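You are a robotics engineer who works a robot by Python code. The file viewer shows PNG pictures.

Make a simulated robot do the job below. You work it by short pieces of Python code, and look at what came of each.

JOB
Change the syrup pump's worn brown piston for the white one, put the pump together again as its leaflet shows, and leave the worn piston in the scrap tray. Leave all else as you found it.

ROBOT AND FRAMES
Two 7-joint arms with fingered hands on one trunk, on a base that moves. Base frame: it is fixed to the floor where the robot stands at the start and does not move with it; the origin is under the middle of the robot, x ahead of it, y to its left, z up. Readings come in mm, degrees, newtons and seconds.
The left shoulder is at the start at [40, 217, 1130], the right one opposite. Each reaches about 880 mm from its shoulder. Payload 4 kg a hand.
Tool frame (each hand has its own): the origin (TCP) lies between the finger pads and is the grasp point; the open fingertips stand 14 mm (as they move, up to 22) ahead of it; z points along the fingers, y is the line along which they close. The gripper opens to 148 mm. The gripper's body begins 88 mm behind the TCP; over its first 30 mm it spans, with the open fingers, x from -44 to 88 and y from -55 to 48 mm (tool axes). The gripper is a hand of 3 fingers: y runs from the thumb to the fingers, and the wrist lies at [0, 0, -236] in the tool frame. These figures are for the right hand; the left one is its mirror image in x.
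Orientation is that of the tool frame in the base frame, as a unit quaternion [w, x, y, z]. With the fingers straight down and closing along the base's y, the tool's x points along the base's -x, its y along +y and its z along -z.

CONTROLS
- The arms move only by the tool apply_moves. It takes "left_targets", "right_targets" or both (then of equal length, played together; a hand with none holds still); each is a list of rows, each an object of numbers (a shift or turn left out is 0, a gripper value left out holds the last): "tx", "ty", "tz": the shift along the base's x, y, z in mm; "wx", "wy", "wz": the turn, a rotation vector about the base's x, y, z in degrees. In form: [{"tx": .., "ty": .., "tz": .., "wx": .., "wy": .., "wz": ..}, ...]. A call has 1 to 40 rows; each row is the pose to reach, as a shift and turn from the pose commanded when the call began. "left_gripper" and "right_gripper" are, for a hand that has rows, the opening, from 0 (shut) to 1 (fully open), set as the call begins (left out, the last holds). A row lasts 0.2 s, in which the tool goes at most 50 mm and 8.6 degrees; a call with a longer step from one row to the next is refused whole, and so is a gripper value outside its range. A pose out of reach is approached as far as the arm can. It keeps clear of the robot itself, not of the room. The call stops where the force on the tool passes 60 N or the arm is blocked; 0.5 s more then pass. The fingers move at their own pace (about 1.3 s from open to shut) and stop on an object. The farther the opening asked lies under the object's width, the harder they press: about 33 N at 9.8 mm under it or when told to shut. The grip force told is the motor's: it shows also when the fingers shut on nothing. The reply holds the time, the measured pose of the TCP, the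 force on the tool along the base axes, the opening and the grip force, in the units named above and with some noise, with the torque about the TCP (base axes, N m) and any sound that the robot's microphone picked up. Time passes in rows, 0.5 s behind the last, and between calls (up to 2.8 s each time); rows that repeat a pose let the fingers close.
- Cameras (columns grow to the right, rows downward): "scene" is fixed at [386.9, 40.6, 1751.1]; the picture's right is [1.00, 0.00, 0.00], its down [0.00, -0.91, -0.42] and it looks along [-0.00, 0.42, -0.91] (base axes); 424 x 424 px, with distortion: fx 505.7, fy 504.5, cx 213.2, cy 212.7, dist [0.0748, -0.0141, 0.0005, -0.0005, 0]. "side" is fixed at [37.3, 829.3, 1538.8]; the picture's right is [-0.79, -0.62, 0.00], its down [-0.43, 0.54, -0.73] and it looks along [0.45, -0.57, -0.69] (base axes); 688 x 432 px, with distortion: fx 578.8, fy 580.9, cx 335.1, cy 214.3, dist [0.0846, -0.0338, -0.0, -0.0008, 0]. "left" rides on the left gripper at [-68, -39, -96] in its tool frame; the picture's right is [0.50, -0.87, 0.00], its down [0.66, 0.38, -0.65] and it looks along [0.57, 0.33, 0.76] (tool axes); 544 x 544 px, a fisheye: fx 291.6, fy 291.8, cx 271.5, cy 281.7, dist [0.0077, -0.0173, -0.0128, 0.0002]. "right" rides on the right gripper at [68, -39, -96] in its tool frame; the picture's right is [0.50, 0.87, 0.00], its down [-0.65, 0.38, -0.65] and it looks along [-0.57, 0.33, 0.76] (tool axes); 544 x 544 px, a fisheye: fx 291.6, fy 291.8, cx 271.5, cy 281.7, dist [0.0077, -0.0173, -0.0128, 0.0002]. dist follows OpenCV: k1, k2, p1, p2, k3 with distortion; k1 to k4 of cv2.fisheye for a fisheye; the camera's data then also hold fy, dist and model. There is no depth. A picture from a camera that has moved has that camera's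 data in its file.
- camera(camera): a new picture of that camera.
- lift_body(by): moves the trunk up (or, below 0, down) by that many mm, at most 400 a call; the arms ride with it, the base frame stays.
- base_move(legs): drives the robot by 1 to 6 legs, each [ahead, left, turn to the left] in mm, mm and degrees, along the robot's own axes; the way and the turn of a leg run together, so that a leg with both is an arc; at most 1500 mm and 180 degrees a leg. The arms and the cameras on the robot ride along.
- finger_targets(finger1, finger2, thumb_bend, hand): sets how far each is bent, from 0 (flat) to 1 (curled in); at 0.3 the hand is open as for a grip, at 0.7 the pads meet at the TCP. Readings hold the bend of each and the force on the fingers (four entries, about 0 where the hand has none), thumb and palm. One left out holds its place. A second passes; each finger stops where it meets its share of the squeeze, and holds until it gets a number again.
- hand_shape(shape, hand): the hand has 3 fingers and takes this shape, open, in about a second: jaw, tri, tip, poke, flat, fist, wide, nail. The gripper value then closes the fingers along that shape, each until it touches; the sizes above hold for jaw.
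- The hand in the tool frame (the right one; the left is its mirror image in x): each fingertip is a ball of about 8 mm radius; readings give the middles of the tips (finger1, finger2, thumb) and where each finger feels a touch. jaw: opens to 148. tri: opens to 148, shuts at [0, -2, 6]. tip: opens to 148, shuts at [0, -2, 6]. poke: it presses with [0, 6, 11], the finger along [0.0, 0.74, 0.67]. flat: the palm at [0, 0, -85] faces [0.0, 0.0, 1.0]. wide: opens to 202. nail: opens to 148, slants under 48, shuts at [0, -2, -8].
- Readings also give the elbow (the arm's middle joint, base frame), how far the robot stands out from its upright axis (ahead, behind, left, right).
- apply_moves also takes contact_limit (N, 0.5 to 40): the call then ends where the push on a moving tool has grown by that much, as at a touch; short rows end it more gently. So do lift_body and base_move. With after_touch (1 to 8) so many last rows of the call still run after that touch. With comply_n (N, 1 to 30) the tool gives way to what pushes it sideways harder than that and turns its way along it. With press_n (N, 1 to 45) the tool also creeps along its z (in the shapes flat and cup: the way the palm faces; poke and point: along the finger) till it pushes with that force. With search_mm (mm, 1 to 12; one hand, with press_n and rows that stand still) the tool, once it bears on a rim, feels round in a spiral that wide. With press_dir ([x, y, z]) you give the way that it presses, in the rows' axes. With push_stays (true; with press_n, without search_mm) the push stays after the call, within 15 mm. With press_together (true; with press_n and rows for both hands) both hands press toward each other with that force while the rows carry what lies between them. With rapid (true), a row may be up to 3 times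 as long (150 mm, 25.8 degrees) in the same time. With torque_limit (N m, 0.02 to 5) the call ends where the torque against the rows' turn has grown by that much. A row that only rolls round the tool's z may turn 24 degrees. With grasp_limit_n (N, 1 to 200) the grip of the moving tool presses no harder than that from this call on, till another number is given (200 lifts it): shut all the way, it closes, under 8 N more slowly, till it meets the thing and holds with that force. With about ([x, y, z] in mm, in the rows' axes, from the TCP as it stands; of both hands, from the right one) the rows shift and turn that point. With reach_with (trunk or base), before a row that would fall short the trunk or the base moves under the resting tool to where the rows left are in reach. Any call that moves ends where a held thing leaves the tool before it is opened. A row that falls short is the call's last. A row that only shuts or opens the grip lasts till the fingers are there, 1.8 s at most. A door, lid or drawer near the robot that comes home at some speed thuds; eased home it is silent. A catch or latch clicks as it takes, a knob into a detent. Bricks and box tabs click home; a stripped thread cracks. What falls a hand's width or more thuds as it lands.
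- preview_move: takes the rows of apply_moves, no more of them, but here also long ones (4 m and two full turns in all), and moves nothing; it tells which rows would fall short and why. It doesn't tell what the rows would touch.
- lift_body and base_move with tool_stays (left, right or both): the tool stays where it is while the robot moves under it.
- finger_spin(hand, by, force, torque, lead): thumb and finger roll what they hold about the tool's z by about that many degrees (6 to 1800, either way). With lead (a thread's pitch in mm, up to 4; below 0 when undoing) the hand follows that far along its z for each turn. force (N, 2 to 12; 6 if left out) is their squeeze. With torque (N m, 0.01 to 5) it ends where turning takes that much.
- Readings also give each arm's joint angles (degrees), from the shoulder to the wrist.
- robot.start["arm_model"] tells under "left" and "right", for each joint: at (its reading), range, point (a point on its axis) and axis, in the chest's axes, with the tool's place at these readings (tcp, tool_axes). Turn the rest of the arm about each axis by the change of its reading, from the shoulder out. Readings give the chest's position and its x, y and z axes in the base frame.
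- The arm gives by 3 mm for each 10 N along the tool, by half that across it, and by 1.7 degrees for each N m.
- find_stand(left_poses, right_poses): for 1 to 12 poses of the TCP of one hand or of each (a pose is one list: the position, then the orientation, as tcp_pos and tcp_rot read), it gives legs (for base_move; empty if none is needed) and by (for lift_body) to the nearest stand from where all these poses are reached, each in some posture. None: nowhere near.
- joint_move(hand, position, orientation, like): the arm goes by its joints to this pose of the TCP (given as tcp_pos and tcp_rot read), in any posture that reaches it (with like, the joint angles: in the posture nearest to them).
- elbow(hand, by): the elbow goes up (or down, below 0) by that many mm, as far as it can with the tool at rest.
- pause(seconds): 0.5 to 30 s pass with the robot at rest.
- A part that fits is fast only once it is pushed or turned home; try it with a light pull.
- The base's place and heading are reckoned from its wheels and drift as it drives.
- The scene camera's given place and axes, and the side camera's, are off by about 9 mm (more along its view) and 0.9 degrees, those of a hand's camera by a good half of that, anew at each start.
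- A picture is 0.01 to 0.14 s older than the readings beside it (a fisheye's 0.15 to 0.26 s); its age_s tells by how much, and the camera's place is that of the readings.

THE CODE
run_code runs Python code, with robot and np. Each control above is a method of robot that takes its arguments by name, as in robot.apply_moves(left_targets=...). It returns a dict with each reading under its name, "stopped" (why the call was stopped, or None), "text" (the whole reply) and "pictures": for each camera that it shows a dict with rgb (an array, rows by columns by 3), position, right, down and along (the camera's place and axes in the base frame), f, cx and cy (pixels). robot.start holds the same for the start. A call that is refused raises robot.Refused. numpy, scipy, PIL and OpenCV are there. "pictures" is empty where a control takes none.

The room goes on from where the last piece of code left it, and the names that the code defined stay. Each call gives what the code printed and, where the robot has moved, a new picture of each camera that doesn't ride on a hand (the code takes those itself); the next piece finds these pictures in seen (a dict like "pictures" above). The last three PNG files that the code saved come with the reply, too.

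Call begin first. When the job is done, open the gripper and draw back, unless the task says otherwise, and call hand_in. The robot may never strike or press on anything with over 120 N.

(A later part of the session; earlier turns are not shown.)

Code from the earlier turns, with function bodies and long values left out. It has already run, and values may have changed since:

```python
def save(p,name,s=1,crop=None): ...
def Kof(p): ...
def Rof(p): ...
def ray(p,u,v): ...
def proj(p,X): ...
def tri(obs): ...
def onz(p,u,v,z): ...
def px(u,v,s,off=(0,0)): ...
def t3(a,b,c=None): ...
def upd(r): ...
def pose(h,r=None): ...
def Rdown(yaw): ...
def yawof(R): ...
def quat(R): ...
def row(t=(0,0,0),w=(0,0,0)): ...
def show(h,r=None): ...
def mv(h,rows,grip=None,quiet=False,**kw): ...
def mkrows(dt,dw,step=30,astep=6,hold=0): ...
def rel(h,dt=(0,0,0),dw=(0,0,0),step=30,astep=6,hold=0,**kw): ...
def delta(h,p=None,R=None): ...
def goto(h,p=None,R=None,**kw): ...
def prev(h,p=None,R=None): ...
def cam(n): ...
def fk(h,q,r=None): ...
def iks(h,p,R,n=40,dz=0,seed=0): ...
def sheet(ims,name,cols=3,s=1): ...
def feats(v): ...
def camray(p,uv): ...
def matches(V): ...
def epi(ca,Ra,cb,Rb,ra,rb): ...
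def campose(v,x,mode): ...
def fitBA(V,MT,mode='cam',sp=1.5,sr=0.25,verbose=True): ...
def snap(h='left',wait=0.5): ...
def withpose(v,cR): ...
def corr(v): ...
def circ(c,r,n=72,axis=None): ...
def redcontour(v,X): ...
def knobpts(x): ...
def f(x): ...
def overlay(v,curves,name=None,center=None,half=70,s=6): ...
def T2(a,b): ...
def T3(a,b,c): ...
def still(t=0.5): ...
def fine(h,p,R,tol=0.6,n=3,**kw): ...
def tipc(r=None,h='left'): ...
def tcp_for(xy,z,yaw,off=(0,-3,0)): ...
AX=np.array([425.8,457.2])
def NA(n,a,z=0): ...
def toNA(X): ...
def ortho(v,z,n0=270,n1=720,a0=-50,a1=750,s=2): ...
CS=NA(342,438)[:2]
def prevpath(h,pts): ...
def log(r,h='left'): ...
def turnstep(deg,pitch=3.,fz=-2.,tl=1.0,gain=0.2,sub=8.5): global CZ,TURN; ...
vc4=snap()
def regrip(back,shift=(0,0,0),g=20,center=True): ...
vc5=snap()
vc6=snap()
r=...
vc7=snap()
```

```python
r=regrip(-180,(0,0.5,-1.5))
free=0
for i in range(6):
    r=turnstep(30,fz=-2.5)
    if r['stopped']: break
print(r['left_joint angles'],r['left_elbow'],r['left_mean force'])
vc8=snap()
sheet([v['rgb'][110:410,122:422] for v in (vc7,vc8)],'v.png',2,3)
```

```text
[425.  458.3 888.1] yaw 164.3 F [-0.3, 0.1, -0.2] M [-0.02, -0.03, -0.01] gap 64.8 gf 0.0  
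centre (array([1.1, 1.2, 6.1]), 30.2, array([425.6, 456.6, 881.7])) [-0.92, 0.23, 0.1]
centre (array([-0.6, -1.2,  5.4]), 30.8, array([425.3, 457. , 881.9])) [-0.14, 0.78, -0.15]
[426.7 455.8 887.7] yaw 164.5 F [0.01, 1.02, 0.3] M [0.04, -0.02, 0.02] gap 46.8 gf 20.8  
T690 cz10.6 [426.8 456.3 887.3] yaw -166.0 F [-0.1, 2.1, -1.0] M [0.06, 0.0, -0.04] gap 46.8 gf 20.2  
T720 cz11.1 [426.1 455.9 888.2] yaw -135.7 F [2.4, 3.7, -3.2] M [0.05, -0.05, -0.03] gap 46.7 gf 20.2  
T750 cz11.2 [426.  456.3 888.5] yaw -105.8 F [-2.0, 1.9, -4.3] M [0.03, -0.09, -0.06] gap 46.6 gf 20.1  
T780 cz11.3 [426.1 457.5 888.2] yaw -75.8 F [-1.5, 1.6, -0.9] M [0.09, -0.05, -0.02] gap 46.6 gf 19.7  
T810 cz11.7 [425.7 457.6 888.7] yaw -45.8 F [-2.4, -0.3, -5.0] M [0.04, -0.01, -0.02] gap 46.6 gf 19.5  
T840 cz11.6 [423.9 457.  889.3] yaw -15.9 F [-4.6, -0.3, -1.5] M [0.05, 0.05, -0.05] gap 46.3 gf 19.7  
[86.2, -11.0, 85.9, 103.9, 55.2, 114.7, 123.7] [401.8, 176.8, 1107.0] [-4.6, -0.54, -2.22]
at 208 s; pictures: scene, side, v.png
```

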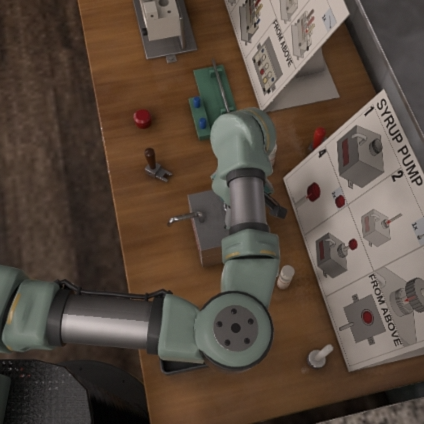

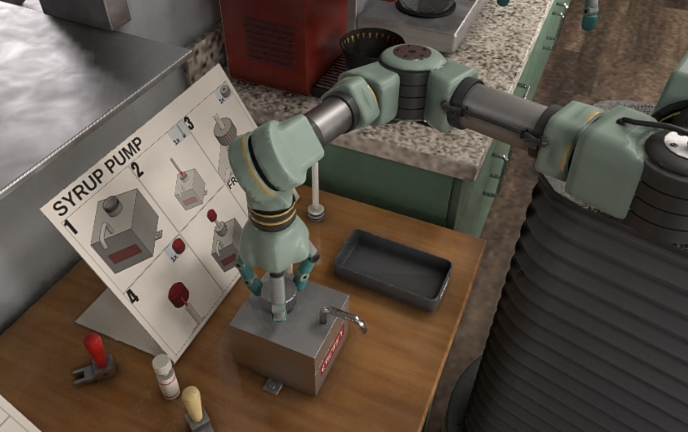

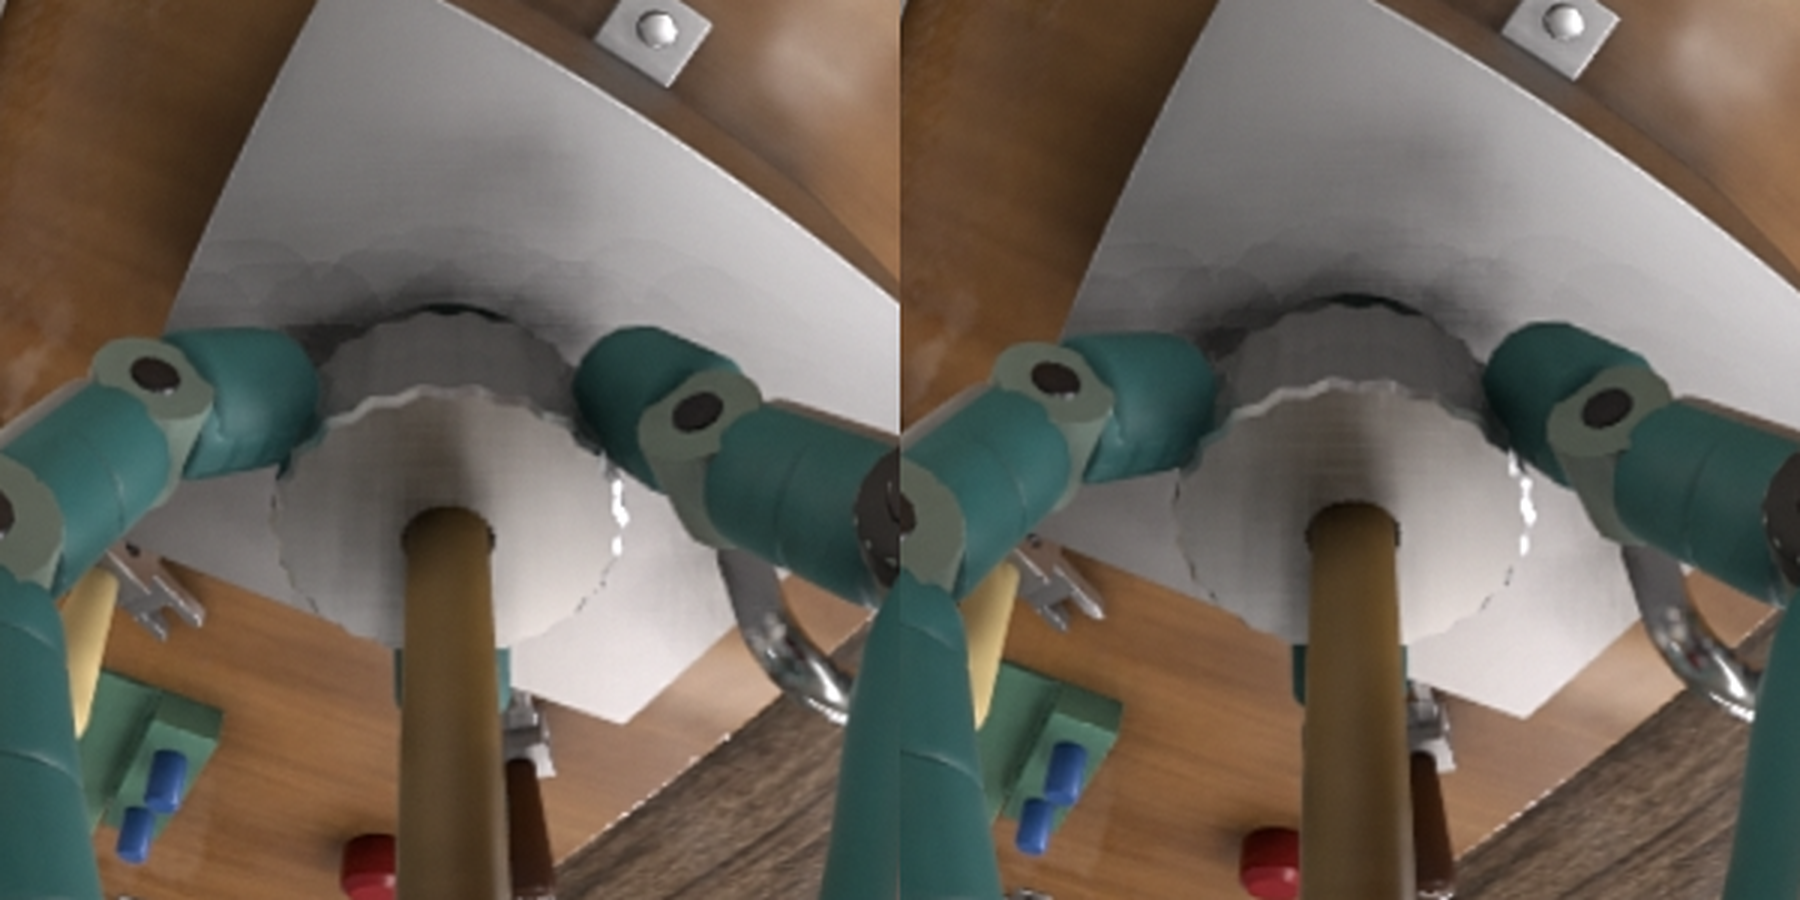

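```python
r=regrip(-180,(-0.3,0.3,-1.5))
for i in range(6):
    r=turnstep(30,fz=-2.5)
    if r['stopped']: break
print(r['left_joint angles'],r['left_elbow'],r['left_mean force'])
vc9=snap()
sheet([v['rgb'][110:410,122:422] for v in (vc8,vc9)],'v.png',2,3)
```

```text
[425.5 458.2 888.2] yaw 164.0 F [-0.6, 0.7, 0.4] M [-0.05, -0.03, -0.03] gap 64.8 gf 0.0  
centre (array([0.2, 0.6, 5. ]), 31.0, array([426. , 457.4, 883.1])) [0.39, -0.25, -0.06]
[426.  458.1 887.8] yaw 164.4 F [0.13, -0.54, 0.08] M [-0.05, 0.02, 0.02] gap 46.6 gf 20.0  
T870 cz12.3 [426.  458.1 888.3] yaw -165.8 F [-1.3, -2.6, -3.6] M [-0.02, -0.01, -0.07] gap 46.2 gf 20.1  
T900 cz12.2 [425.5 457.7 888.5] yaw -135.8 F [-2.5, -0.6, -3.8] M [-0.05, -0.05, -0.02] gap 46.1 gf 20.1  
T930 cz12.2 [423.8 456.8 888.2] yaw -105.8 F [-0.3, 1.6, -3.8] M [0.07, 0.02, -0.07] gap 46.3 gf 20.0  
T960 cz12.1 [424.2 457.  888.2] yaw -75.6 F [-2.3, -1.9, -1.8] M [0.0, -0.01, -0.03] gap 46.3 gf 19.9  
T990 cz12.3 [424.3 456.7 888.4] yaw -45.6 F [1.2, -1.9, -2.0] M [0.0, -0.02, 0.0] gap 46.3 gf 19.7  
T1020 cz12.7 [425.2 456.6 889.3] yaw -15.7 F [2.1, 0.1, -4.1] M [-0.02, 0.0, -0.01] gap 46.3 gf 20.1  
[86.1, -11.0, 85.1, 104.5, 54.5, 116.3, 122.3] [403.2, 175.9, 1105.3] [2.57, -0.94, -3.79]
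at 228 s; pictures: scene, side, v.png
```

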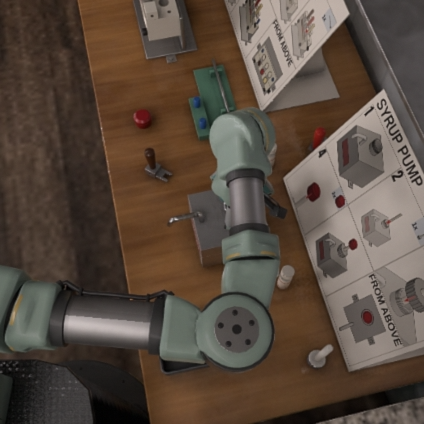

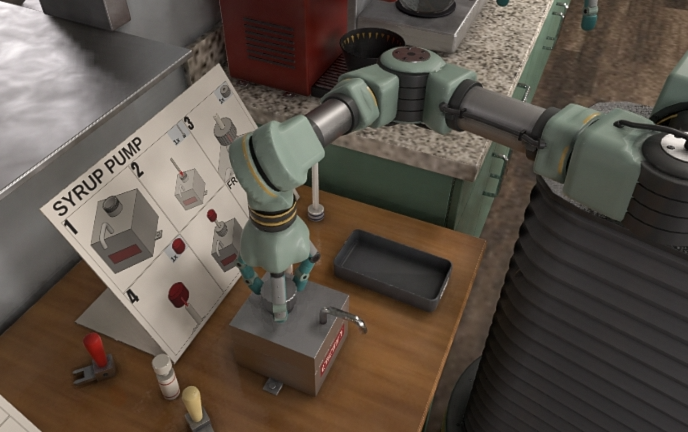

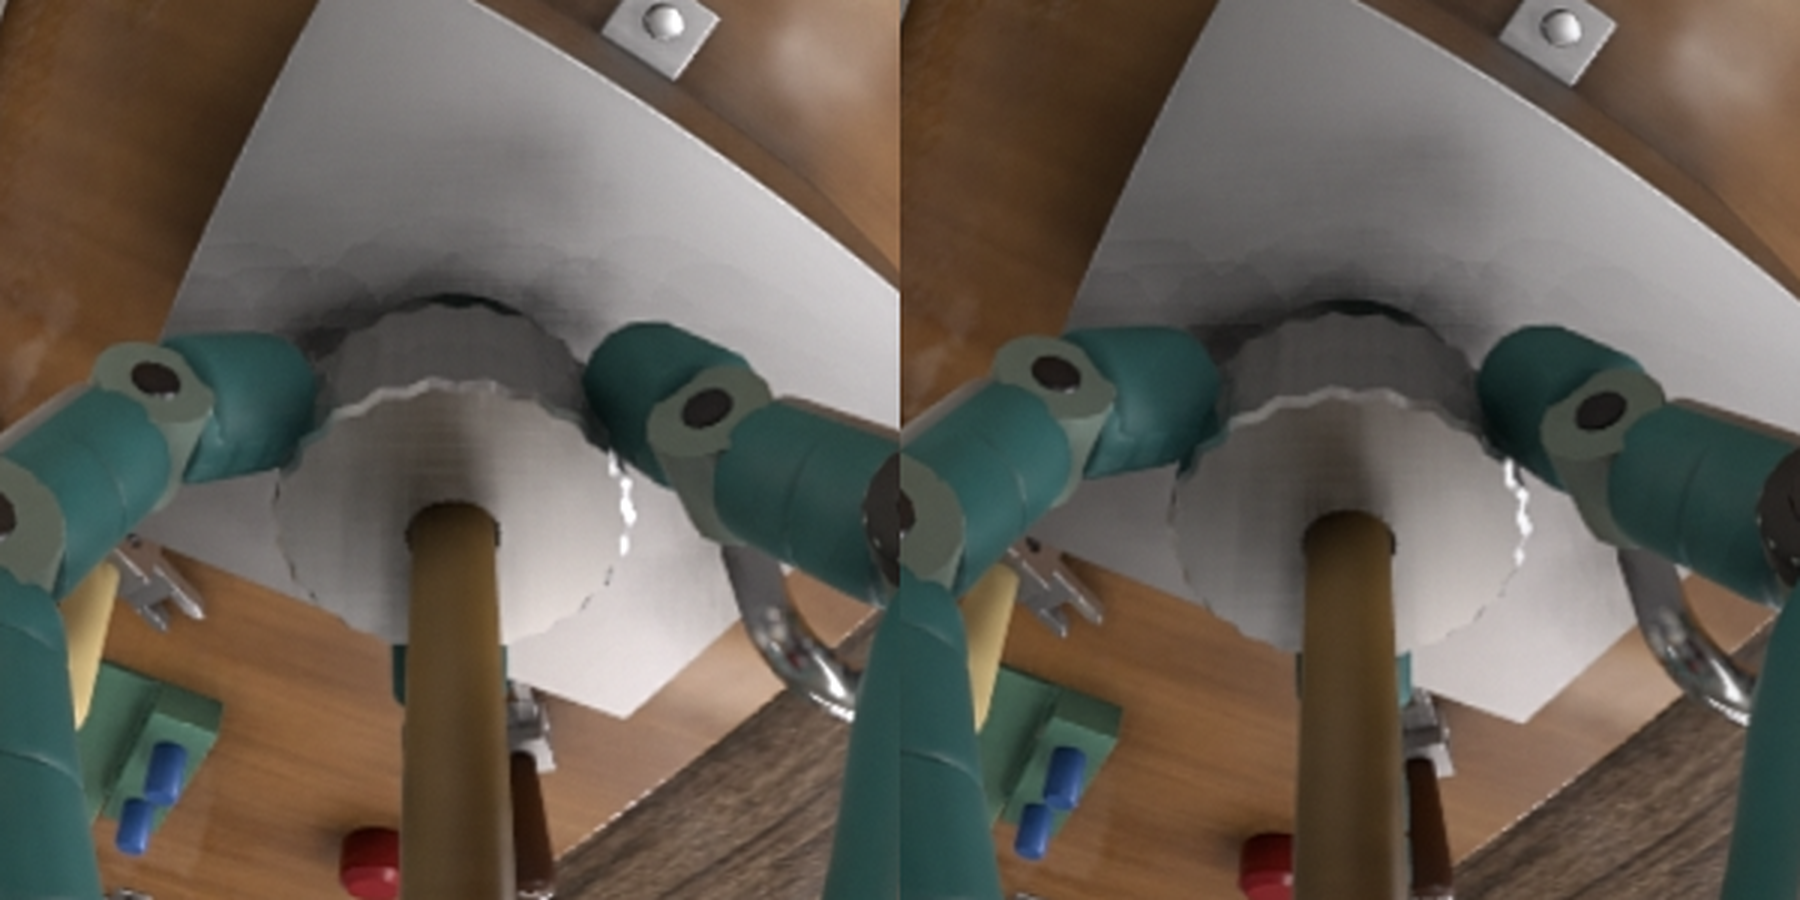

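```python
r=regrip(-180,(-0.3,0.5,-0.5))
for i in range(6):
    r=turnstep(30,pitch=2,fz=-2.5)
    if r['stopped']: break
print(r['left_joint angles'],r['left_elbow'],r['left_mean force'])
vc10=snap()
sheet([v['rgb'][110:410,122:422] for v in (vc9,vc10)],'v.png',2,3)
```

```text
[424.7 457.9 889.5] yaw 164.1 F [-0.1, -0.6, 0.6] M [-0.01, 0.02, -0.02] gap 64.6 gf 0.0  
centre (array([0.1, 0. , 5.8]), 30.7, array([425.4, 456.2, 883. ])) [0.51, -0.85, 0.2]
[425.3 456.4 888.5] yaw 164.4 F [0.62, -0.98, 0.08] M [0.0, 0.01, 0.07] gap 46.4 gf 20.4  
T1050 cz13.4 [425.4 456.5 888.8] yaw -165.7 F [3.2, -1.7, 0.8] M [-0.02, -0.02, -0.04] gap 46.3 gf 19.3  
T1080 cz14.0 [425.2 456.2 889. ] yaw -135.6 F [1.7, 0.5, -0.8] M [0.0, -0.05, -0.06] gap 46.1 gf 20.0  
T1110 cz14.7 [424.  457.1 891.7] yaw -105.8 F [0.3, -0.2, -0.7] M [-0.02, -0.05, 0.01] gap 46.2 gf 20.1  
T1140 cz15.1 [425.8 457.3 892.2] yaw -75.6 F [-0.1, 0.5, -1.0] M [-0.01, -0.03, 0.01] gap 46.2 gf 19.9  
T1170 cz15.5 [424.6 456.8 892. ] yaw -45.6 F [0.2, -0.2, -1.1] M [-0.01, 0.0, 0.01] gap 46.2 gf 20.0  
T1200 cz15.9 [425.6 455.9 893.3] yaw -15.9 F [0.2, 0.3, -0.2] M [0.0, 0.02, 0.01] gap 46.4 gf 19.4  
[86.1, -10.9, 84.4, 104.2, 53.6, 117.3, 121.7] [401.8, 173.0, 1106.2] [0.17, -0.05, -1.19]
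at 247 s; pictures: scene, side, v.png
```

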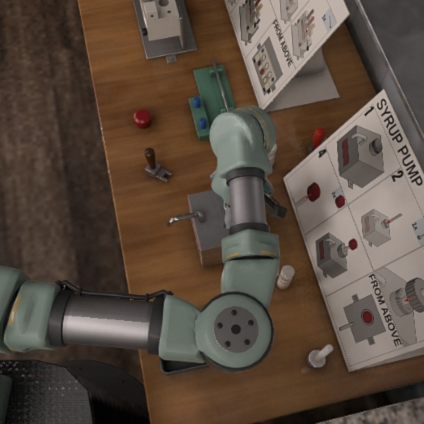

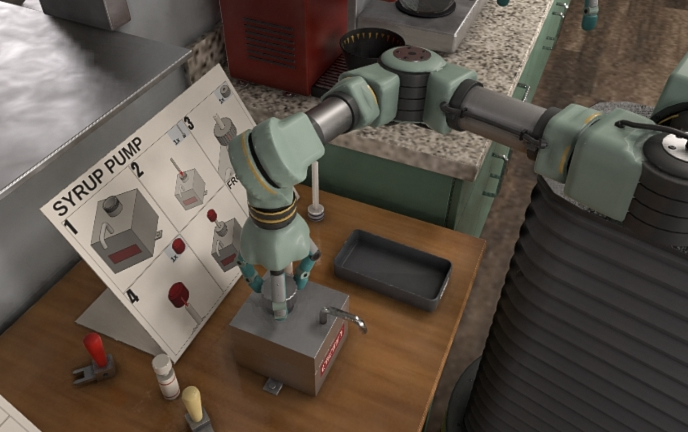

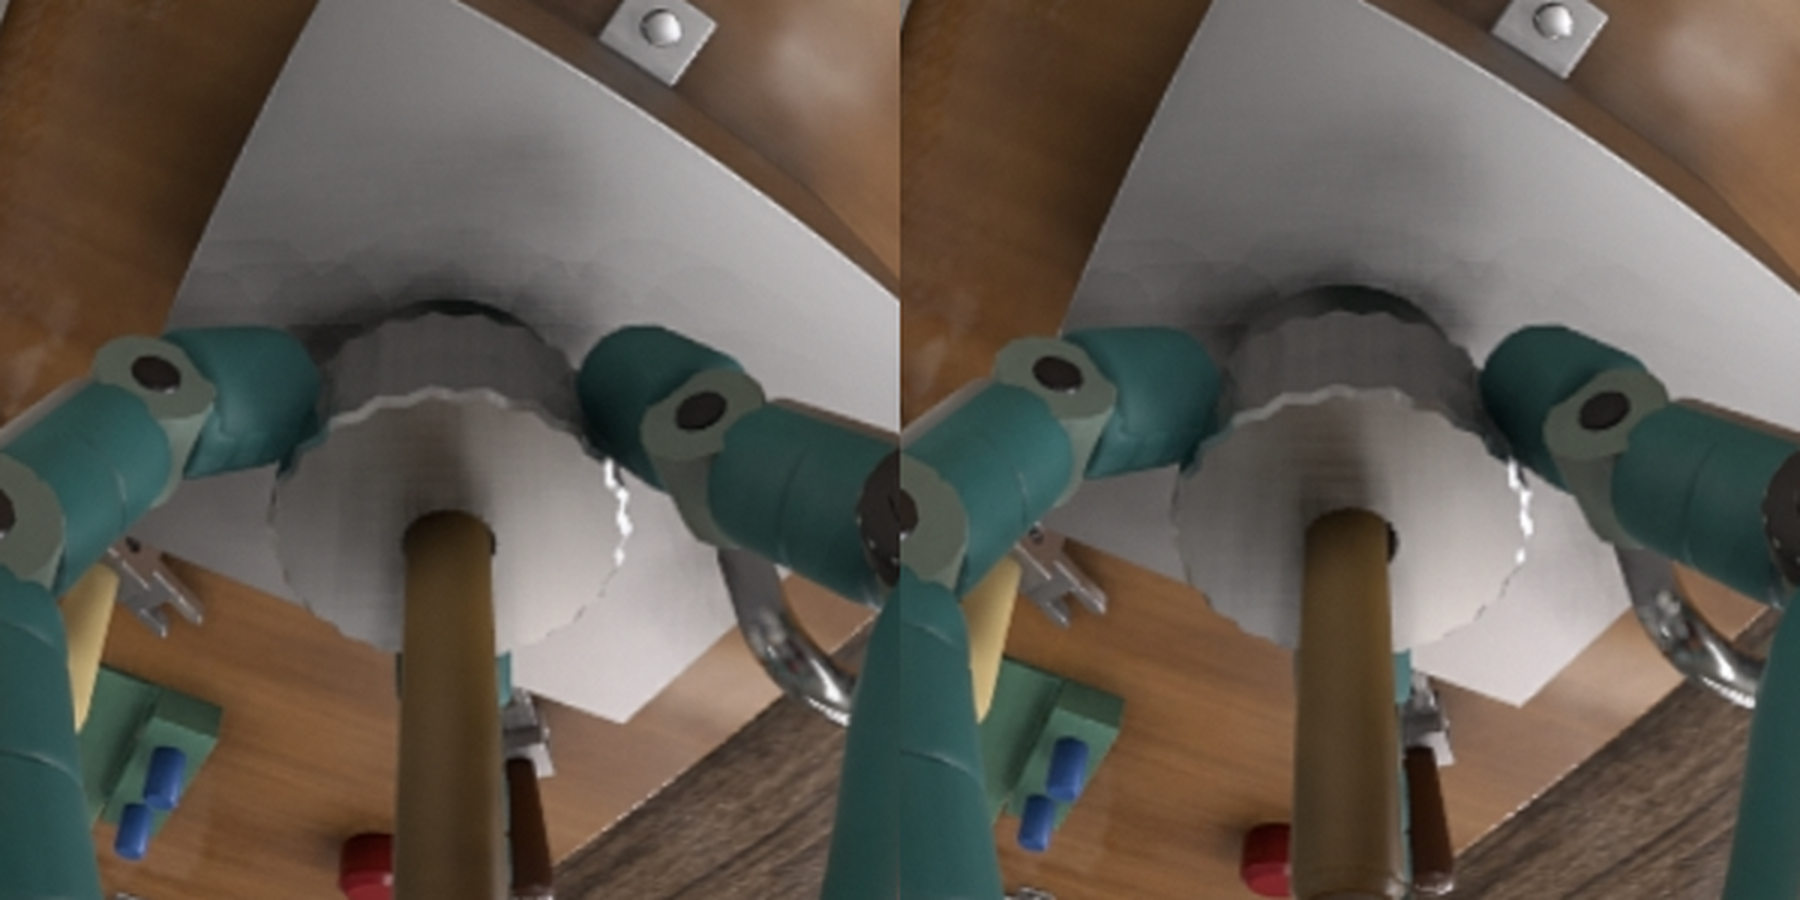

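```python
r=rel('left',(-0.3,0.3,20),step=2.5,contact_limit=4,hold=2,quiet=True); log(r)
va=snap()
if not r['stopped']:
    r=rel('left',(0,0,30),step=4,contact_limit=4,hold=2,quiet=True); log(r)
vb=snap()
if not r['stopped']:
    r=rel('left',(0,0,60),step=5,contact_limit=4,hold=2,quiet=True); log(r)
vc=snap()
sheet([v['rgb'][90:420,122:422] for v in (va,vb,vc)],'v.png',3,2.2)
save(cam('side'),'side.png',6,(190,150,400,370))
```

```text
[425.7 456.8 913. ] yaw -15.9 F [-0.03, -0.33, -0.83] M [-0.02, 0.03, 0.0] gap 46.5 gf 19.9  
[424.2 456.  943. ] yaw -15.9 F [0.33, -0.34, -1.02] M [0.01, 0.01, -0.02] gap 46.5 gf 19.9  
[ 425.3  456.8 1003.9] yaw -15.9 F [0.05, 0.12, -1.27] M [-0.01, -0.03, 0.02] gap 46.7 gf 20.1
at 257 s; pictures: scene, side, v.png, side.png
```

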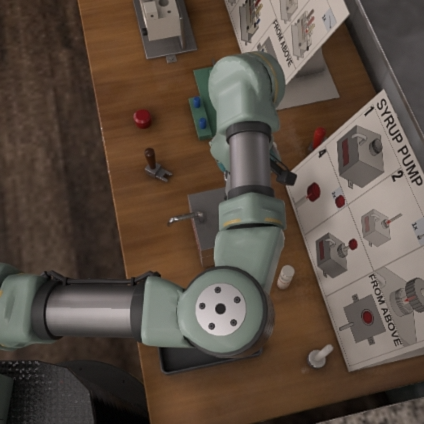

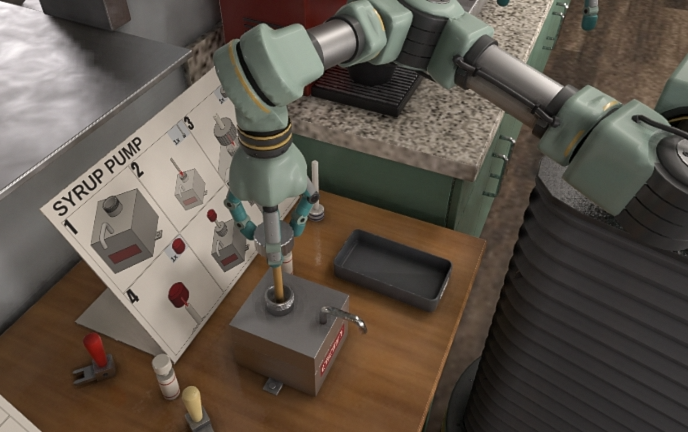

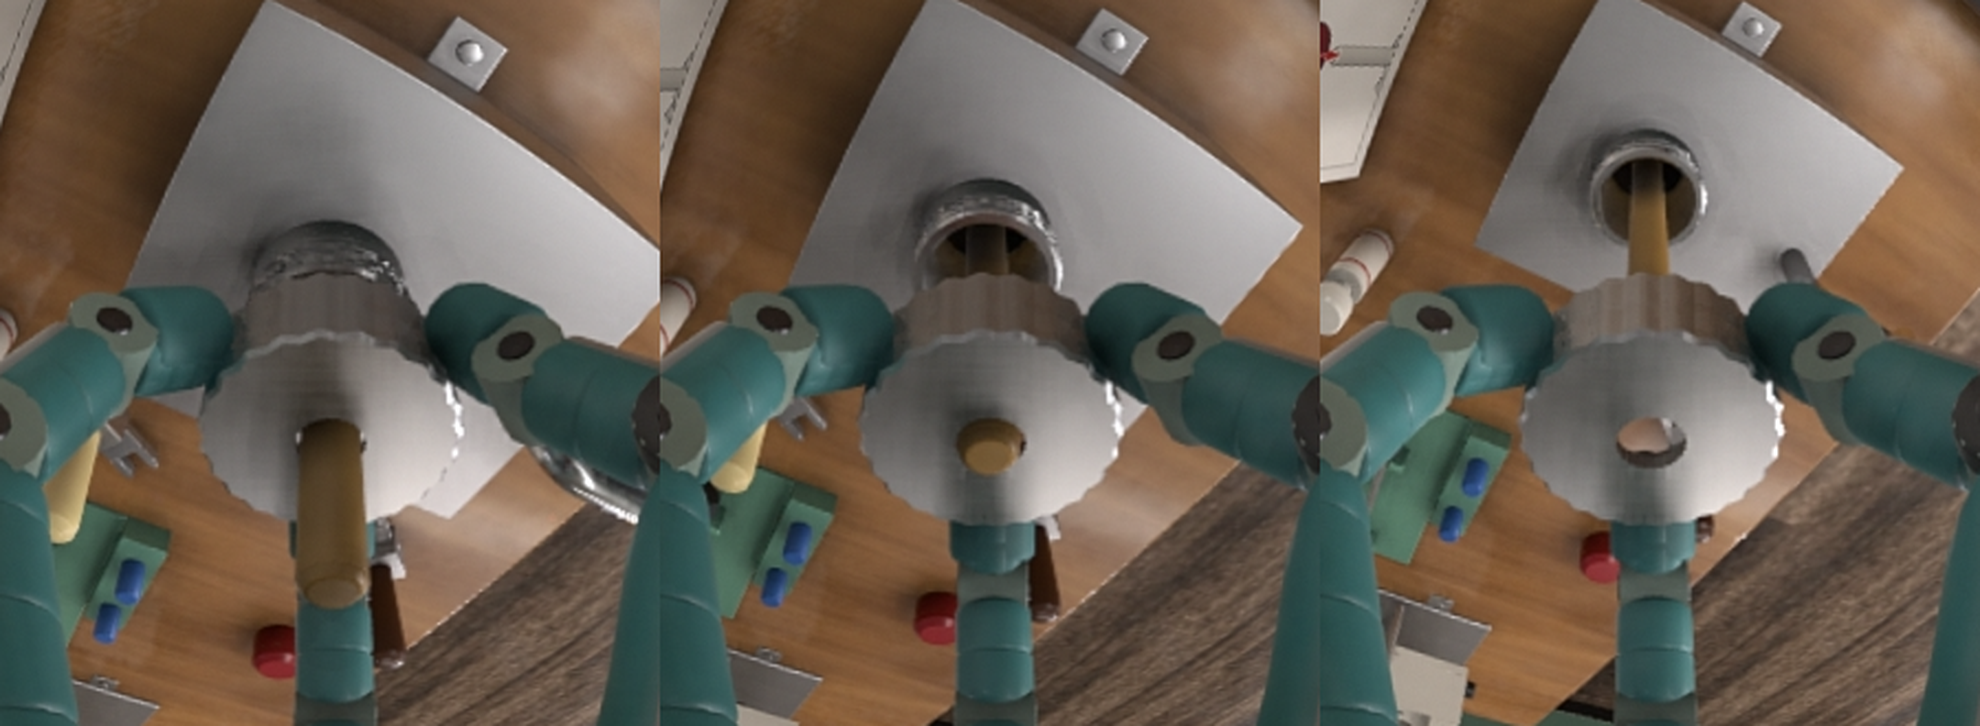

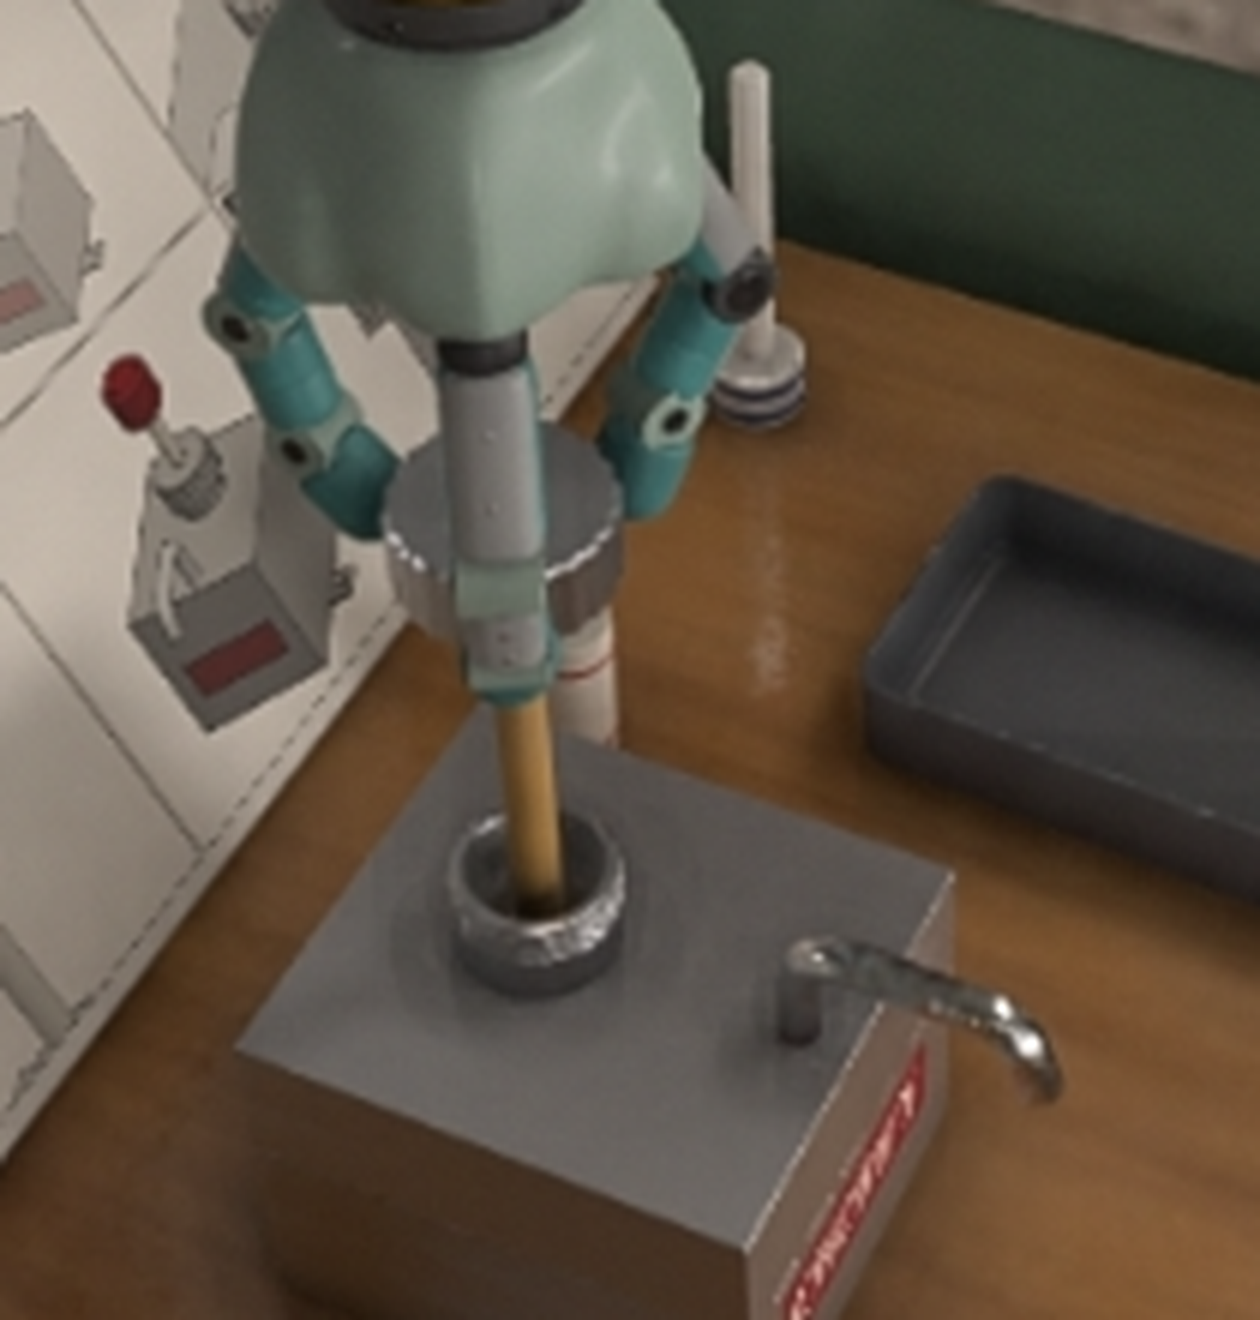

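```python
REF_LIFT=(va,vb,vc)
r=rel('left',(0,0,15),(0,0,-120),astep=8,quiet=True); log(r)
vd=snap()
r=goto('left',np.r_[CS,1010],Rdown(-136),step=25,quiet=True); log(r); print(r['left_joint angles'],r['left_elbow'])
r=goto('left',np.r_[CS,900],Rdown(-136),step=20,quiet=True,hold=1); log(r); print(r['left_joint angles'],r['left_elbow'])
v=snap(); save(v,'left.png',2); save(vd,'l2.png',3,(122,60,422,360))
```

```text
[ 424.7  457.9 1017.7] yaw -135.8 F [-0.2, -0.2, -0.8] M [0.03, 0.0, -0.01] gap 46.6 gf 20.1  
[ 222.7  508.2 1009.9] yaw -136.1 F [0.1, 0.5, -0.3] M [-0.03, -0.01, 0.0] gap 46.6 gf 19.9  
[136.9, 4.3, 99.6, 123.7, 33.8, 66.7, 3.4] [291.9, 277.8, 1384.6]
[227.  508.  897.4] yaw -135.8 F [0.5, -0.9, -1.2] M [-0.02, -0.04, 0.0] gap 46.6 gf 21.1  
[127.8, 13.6, 112.2, 128.2, 59.9, 52.6, -7.2] [318.4, 328.9, 1325.0]
at 265 s; pictures: scene, side, left.png, l2.png
```

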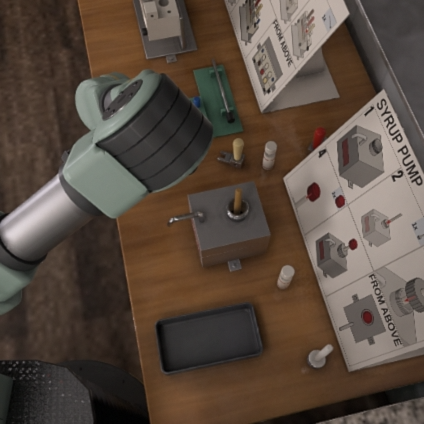

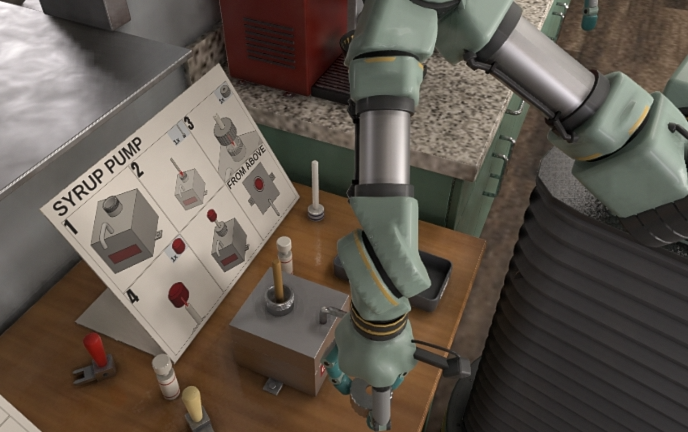

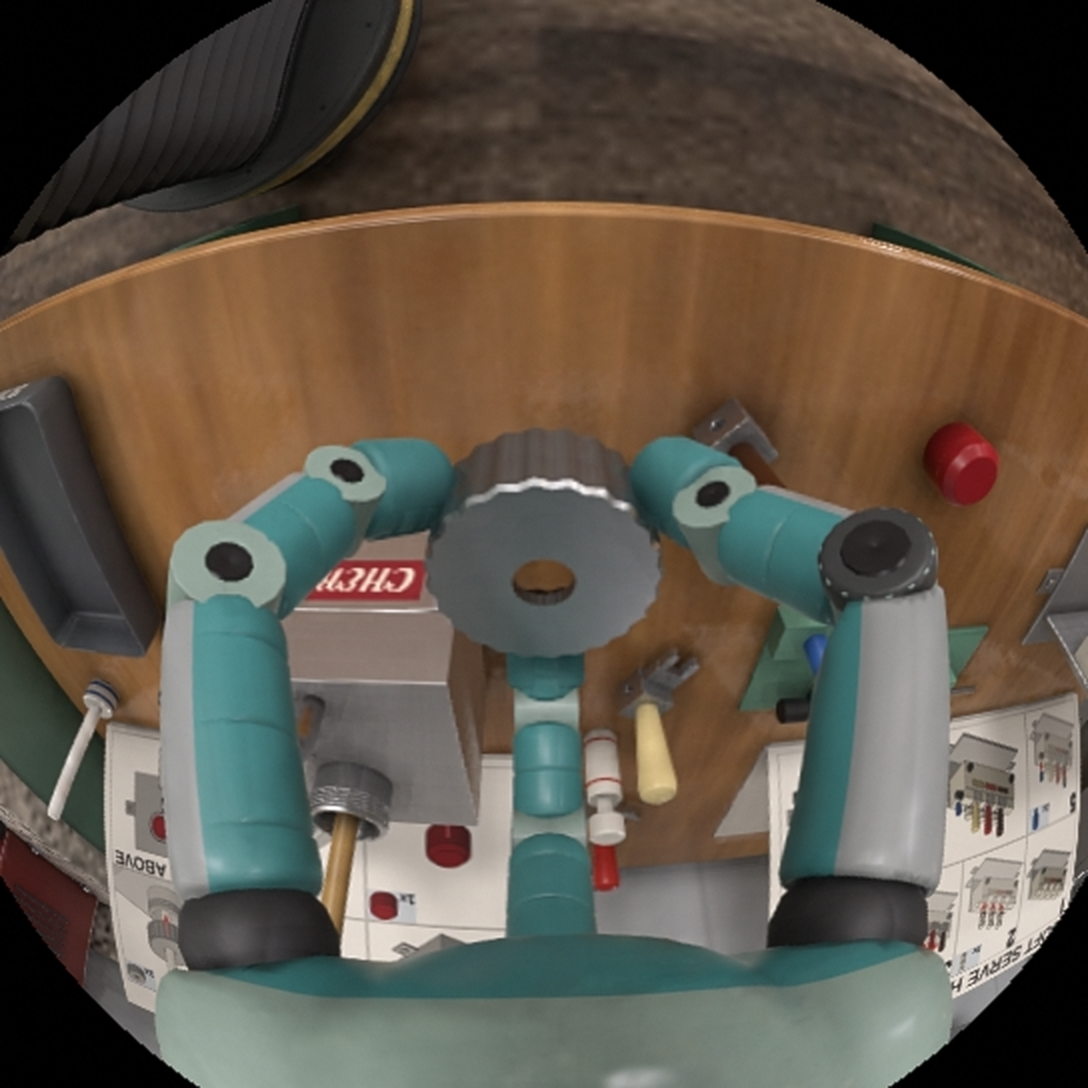

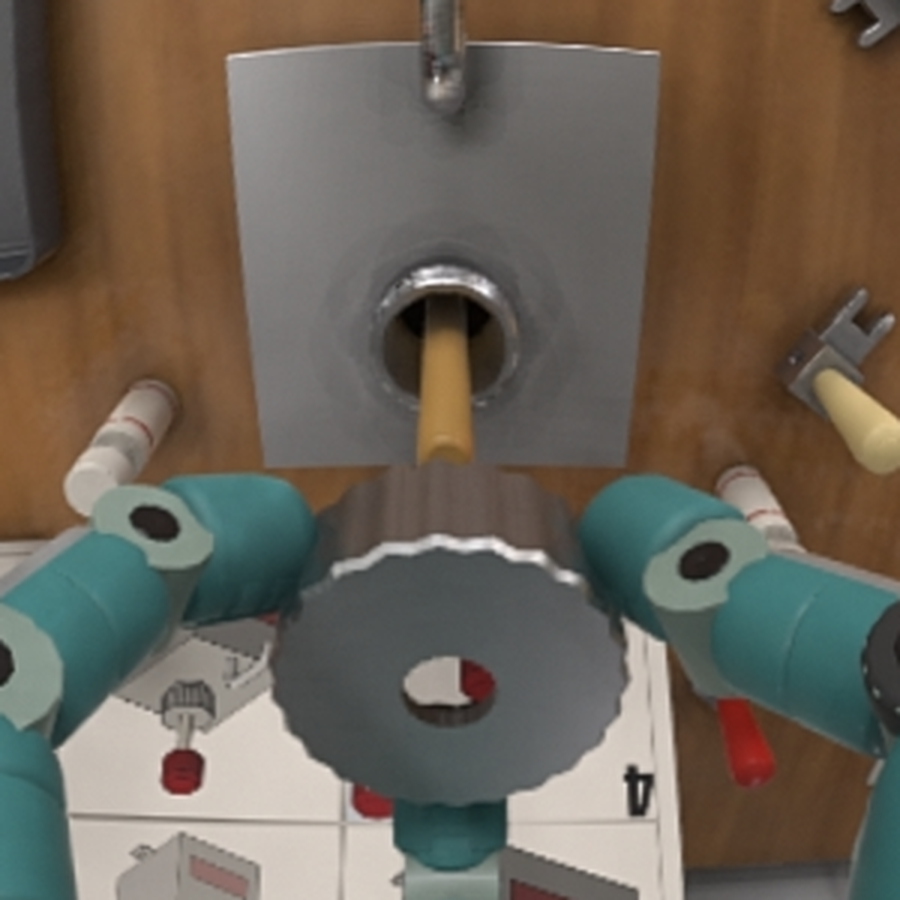

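```python
prevpath('left',[(np.r_[CS,765],Rdown(-136))])
r=goto('left',np.r_[CS,800],Rdown(-136),step=10,quiet=True,hold=1,contact_limit=5); log(r)
if not r['stopped']:
    r=rel('left',(0,0,-36),step=2,contact_limit=3,quiet=True); log(r)
r=still(); log(r); print(r['left_finger forces'],r['left_touch'],r['left_joint angles'])
v=snap(); save(v,'left.png',2)
```

```text
every row is in reach
left fingertips at the last pose, as now bent (base frame): [[217.0, 478.0, 762.0], [254.0, 514.0, 761.0], [205.0, 529.0, 762.0]]
[224.6 507.4 801.5] yaw -136.2 F [0.4, 0.6, -1.3] M [-0.02, 0.0, -0.03] gap 46.6 gf 20.0  
[226.8 507.8 774.7] yaw -136.2 F [0.2, 0.1, -0.4] M [0.03, -0.02, 0.0] gap 46.3 gf 19.7 stopped in row 16 (left hand): the force on the tool changed by as much as was asked; the  
[226.6 507.8 774.8] yaw -136.3 F [-0.14, -0.37, -1.21] M [0.0, -0.03, 0.0] gap 46.3 gf 20.3  
[16.9, 20.7, 0.0, 0.1, 18.3, 0.1] [[-22.1, 13.3, 5.9], [20.3, 12.7, 6.3], [0.5, -24.9, 5.1]] [112.5, 23.0, 127.9, 125.0, 87.3, 47.3, -23.7]
at 275 s; pictures: scene, side, left.png
```

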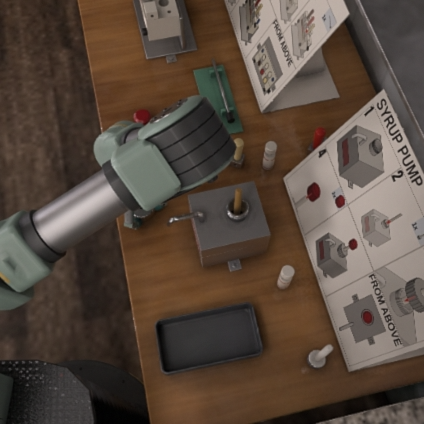

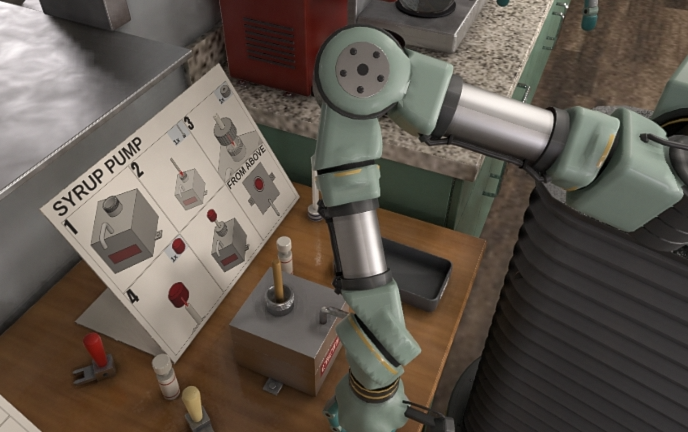

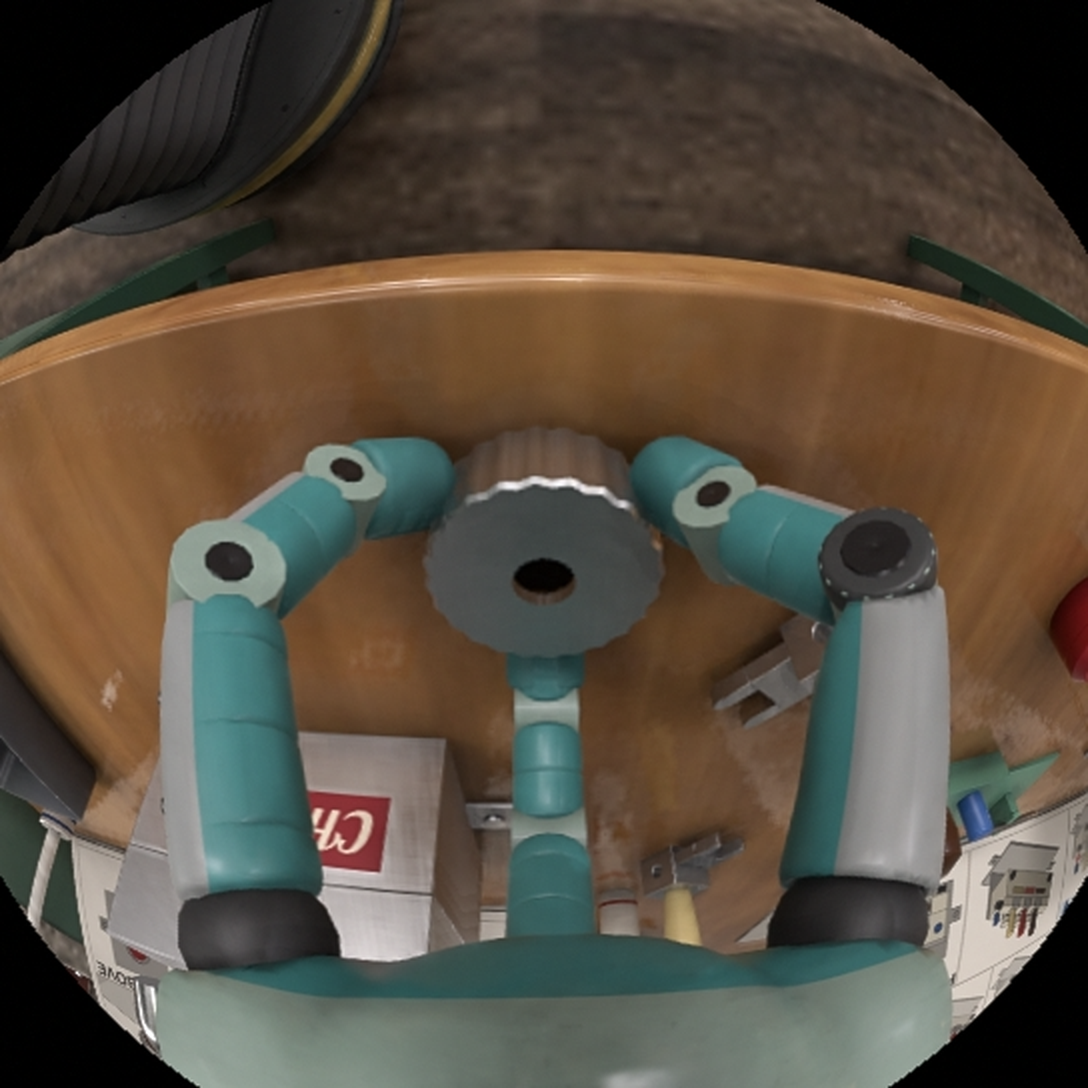

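```python
r=mv('left',[row((0,0,-0.7))]*3,quiet=True); log(r)
COLLAR_PARK=pose('left')[0].copy()
r=mv('left',[row()],grip=0.44,quiet=True); log(r)
r=rel('left',(0,0,40),step=8,quiet=True); vcp=snap()
goto('left',np.r_[CS,1020],Rdown(-136),step=30)
goto('left',np.r_[AX,1020],Rdown(-136),step=30)
TS=NA(465,133)[:2]; WP=np.array([575.,196.])
prevpath('left',[(np.r_[TS,1020],Rdown(-136)),(np.r_[TS,875],Rdown(-136))])
prevpath('left',[(np.r_[WP,1020],Rdown(-136)),(np.r_[WP,865],Rdown(-136))])
prevpath('left',[(np.r_[WP,1020],Rdown(-166)),(np.r_[WP,865],Rdown(-166))])
save(vcp,'left.png',2)
```

```text
[225.9 507.9 774.4] yaw -136.3 F [0.72, 0.51, 0.65] M [0.04, -0.07, -0.04] gap 46.3 gf 19.9  
[225.8 507.9 774.5] yaw -136.3 F [0.08, -0.01, 0.74] M [-0.06, -0.04, -0.04] gap 68.8 gf 0.0  
left t 281.6 pos [ 223.7  508.5 1019.8] yaw -136.1 z [-0.004 -0.001 -1.   ] F [0.0, -0.1, 0.0] M [0.03, -0.01, 0.03] gap 66.0 gf 0.1 stop: None
left t 284.2 pos [ 425.7  457.6 1019.1] yaw -136.2 z [-0.003  0.007 -1.   ] F [-0.7, -0.4, -0.6] M [-0.02, -0.01, 0.06] gap 66.0 gf 0.1 stop: None
left hand would fall short: row 4, 5, 6, 7, 8, 9 (row 4: the arm would meet the robot's body; short by 9.0 mm and 0.0 degrees; another posture of the arm reaches the last pose; with reach_with the robot looks for a place from which the rows are in reach)
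left fingertips at the last pose, as now bent (base frame): [[410.0, 202.0, 870.0], [459.0, 252.0, 871.0], [391.0, 271.0, 870.0]]
left hand would fall short: row 6, 7, 8, 9, 10, 11 (row 6: the arm would meet the robot's body; short by 8.0 mm and 0.0 degrees; another posture of the arm reaches the last pose; with reach_with the robot looks for a place from which the rows are in reach)
left fingertips at the last pose, as now bent (base frame): [[566.0, 156.0, 860.0], [615.0, 205.0, 861.0], [548.0, 225.0, 860.0]]
left hand would fall short: row 6, 7, 8, 9, 10, 11 (row 6: the arm would meet the robot's body; short by 11.0 mm and 1.0 degrees; another posture of the arm reaches the last pose; with reach_with the robot looks for a place from which the rows are in reach)
left fingertips at the last pose, as now bent (base frame): [[548.0, 166.0, 860.0], [615.0, 185.0, 861.0], [566.0, 235.0, 860.0]]
at 284 s; pictures: scene, side, left.png
```

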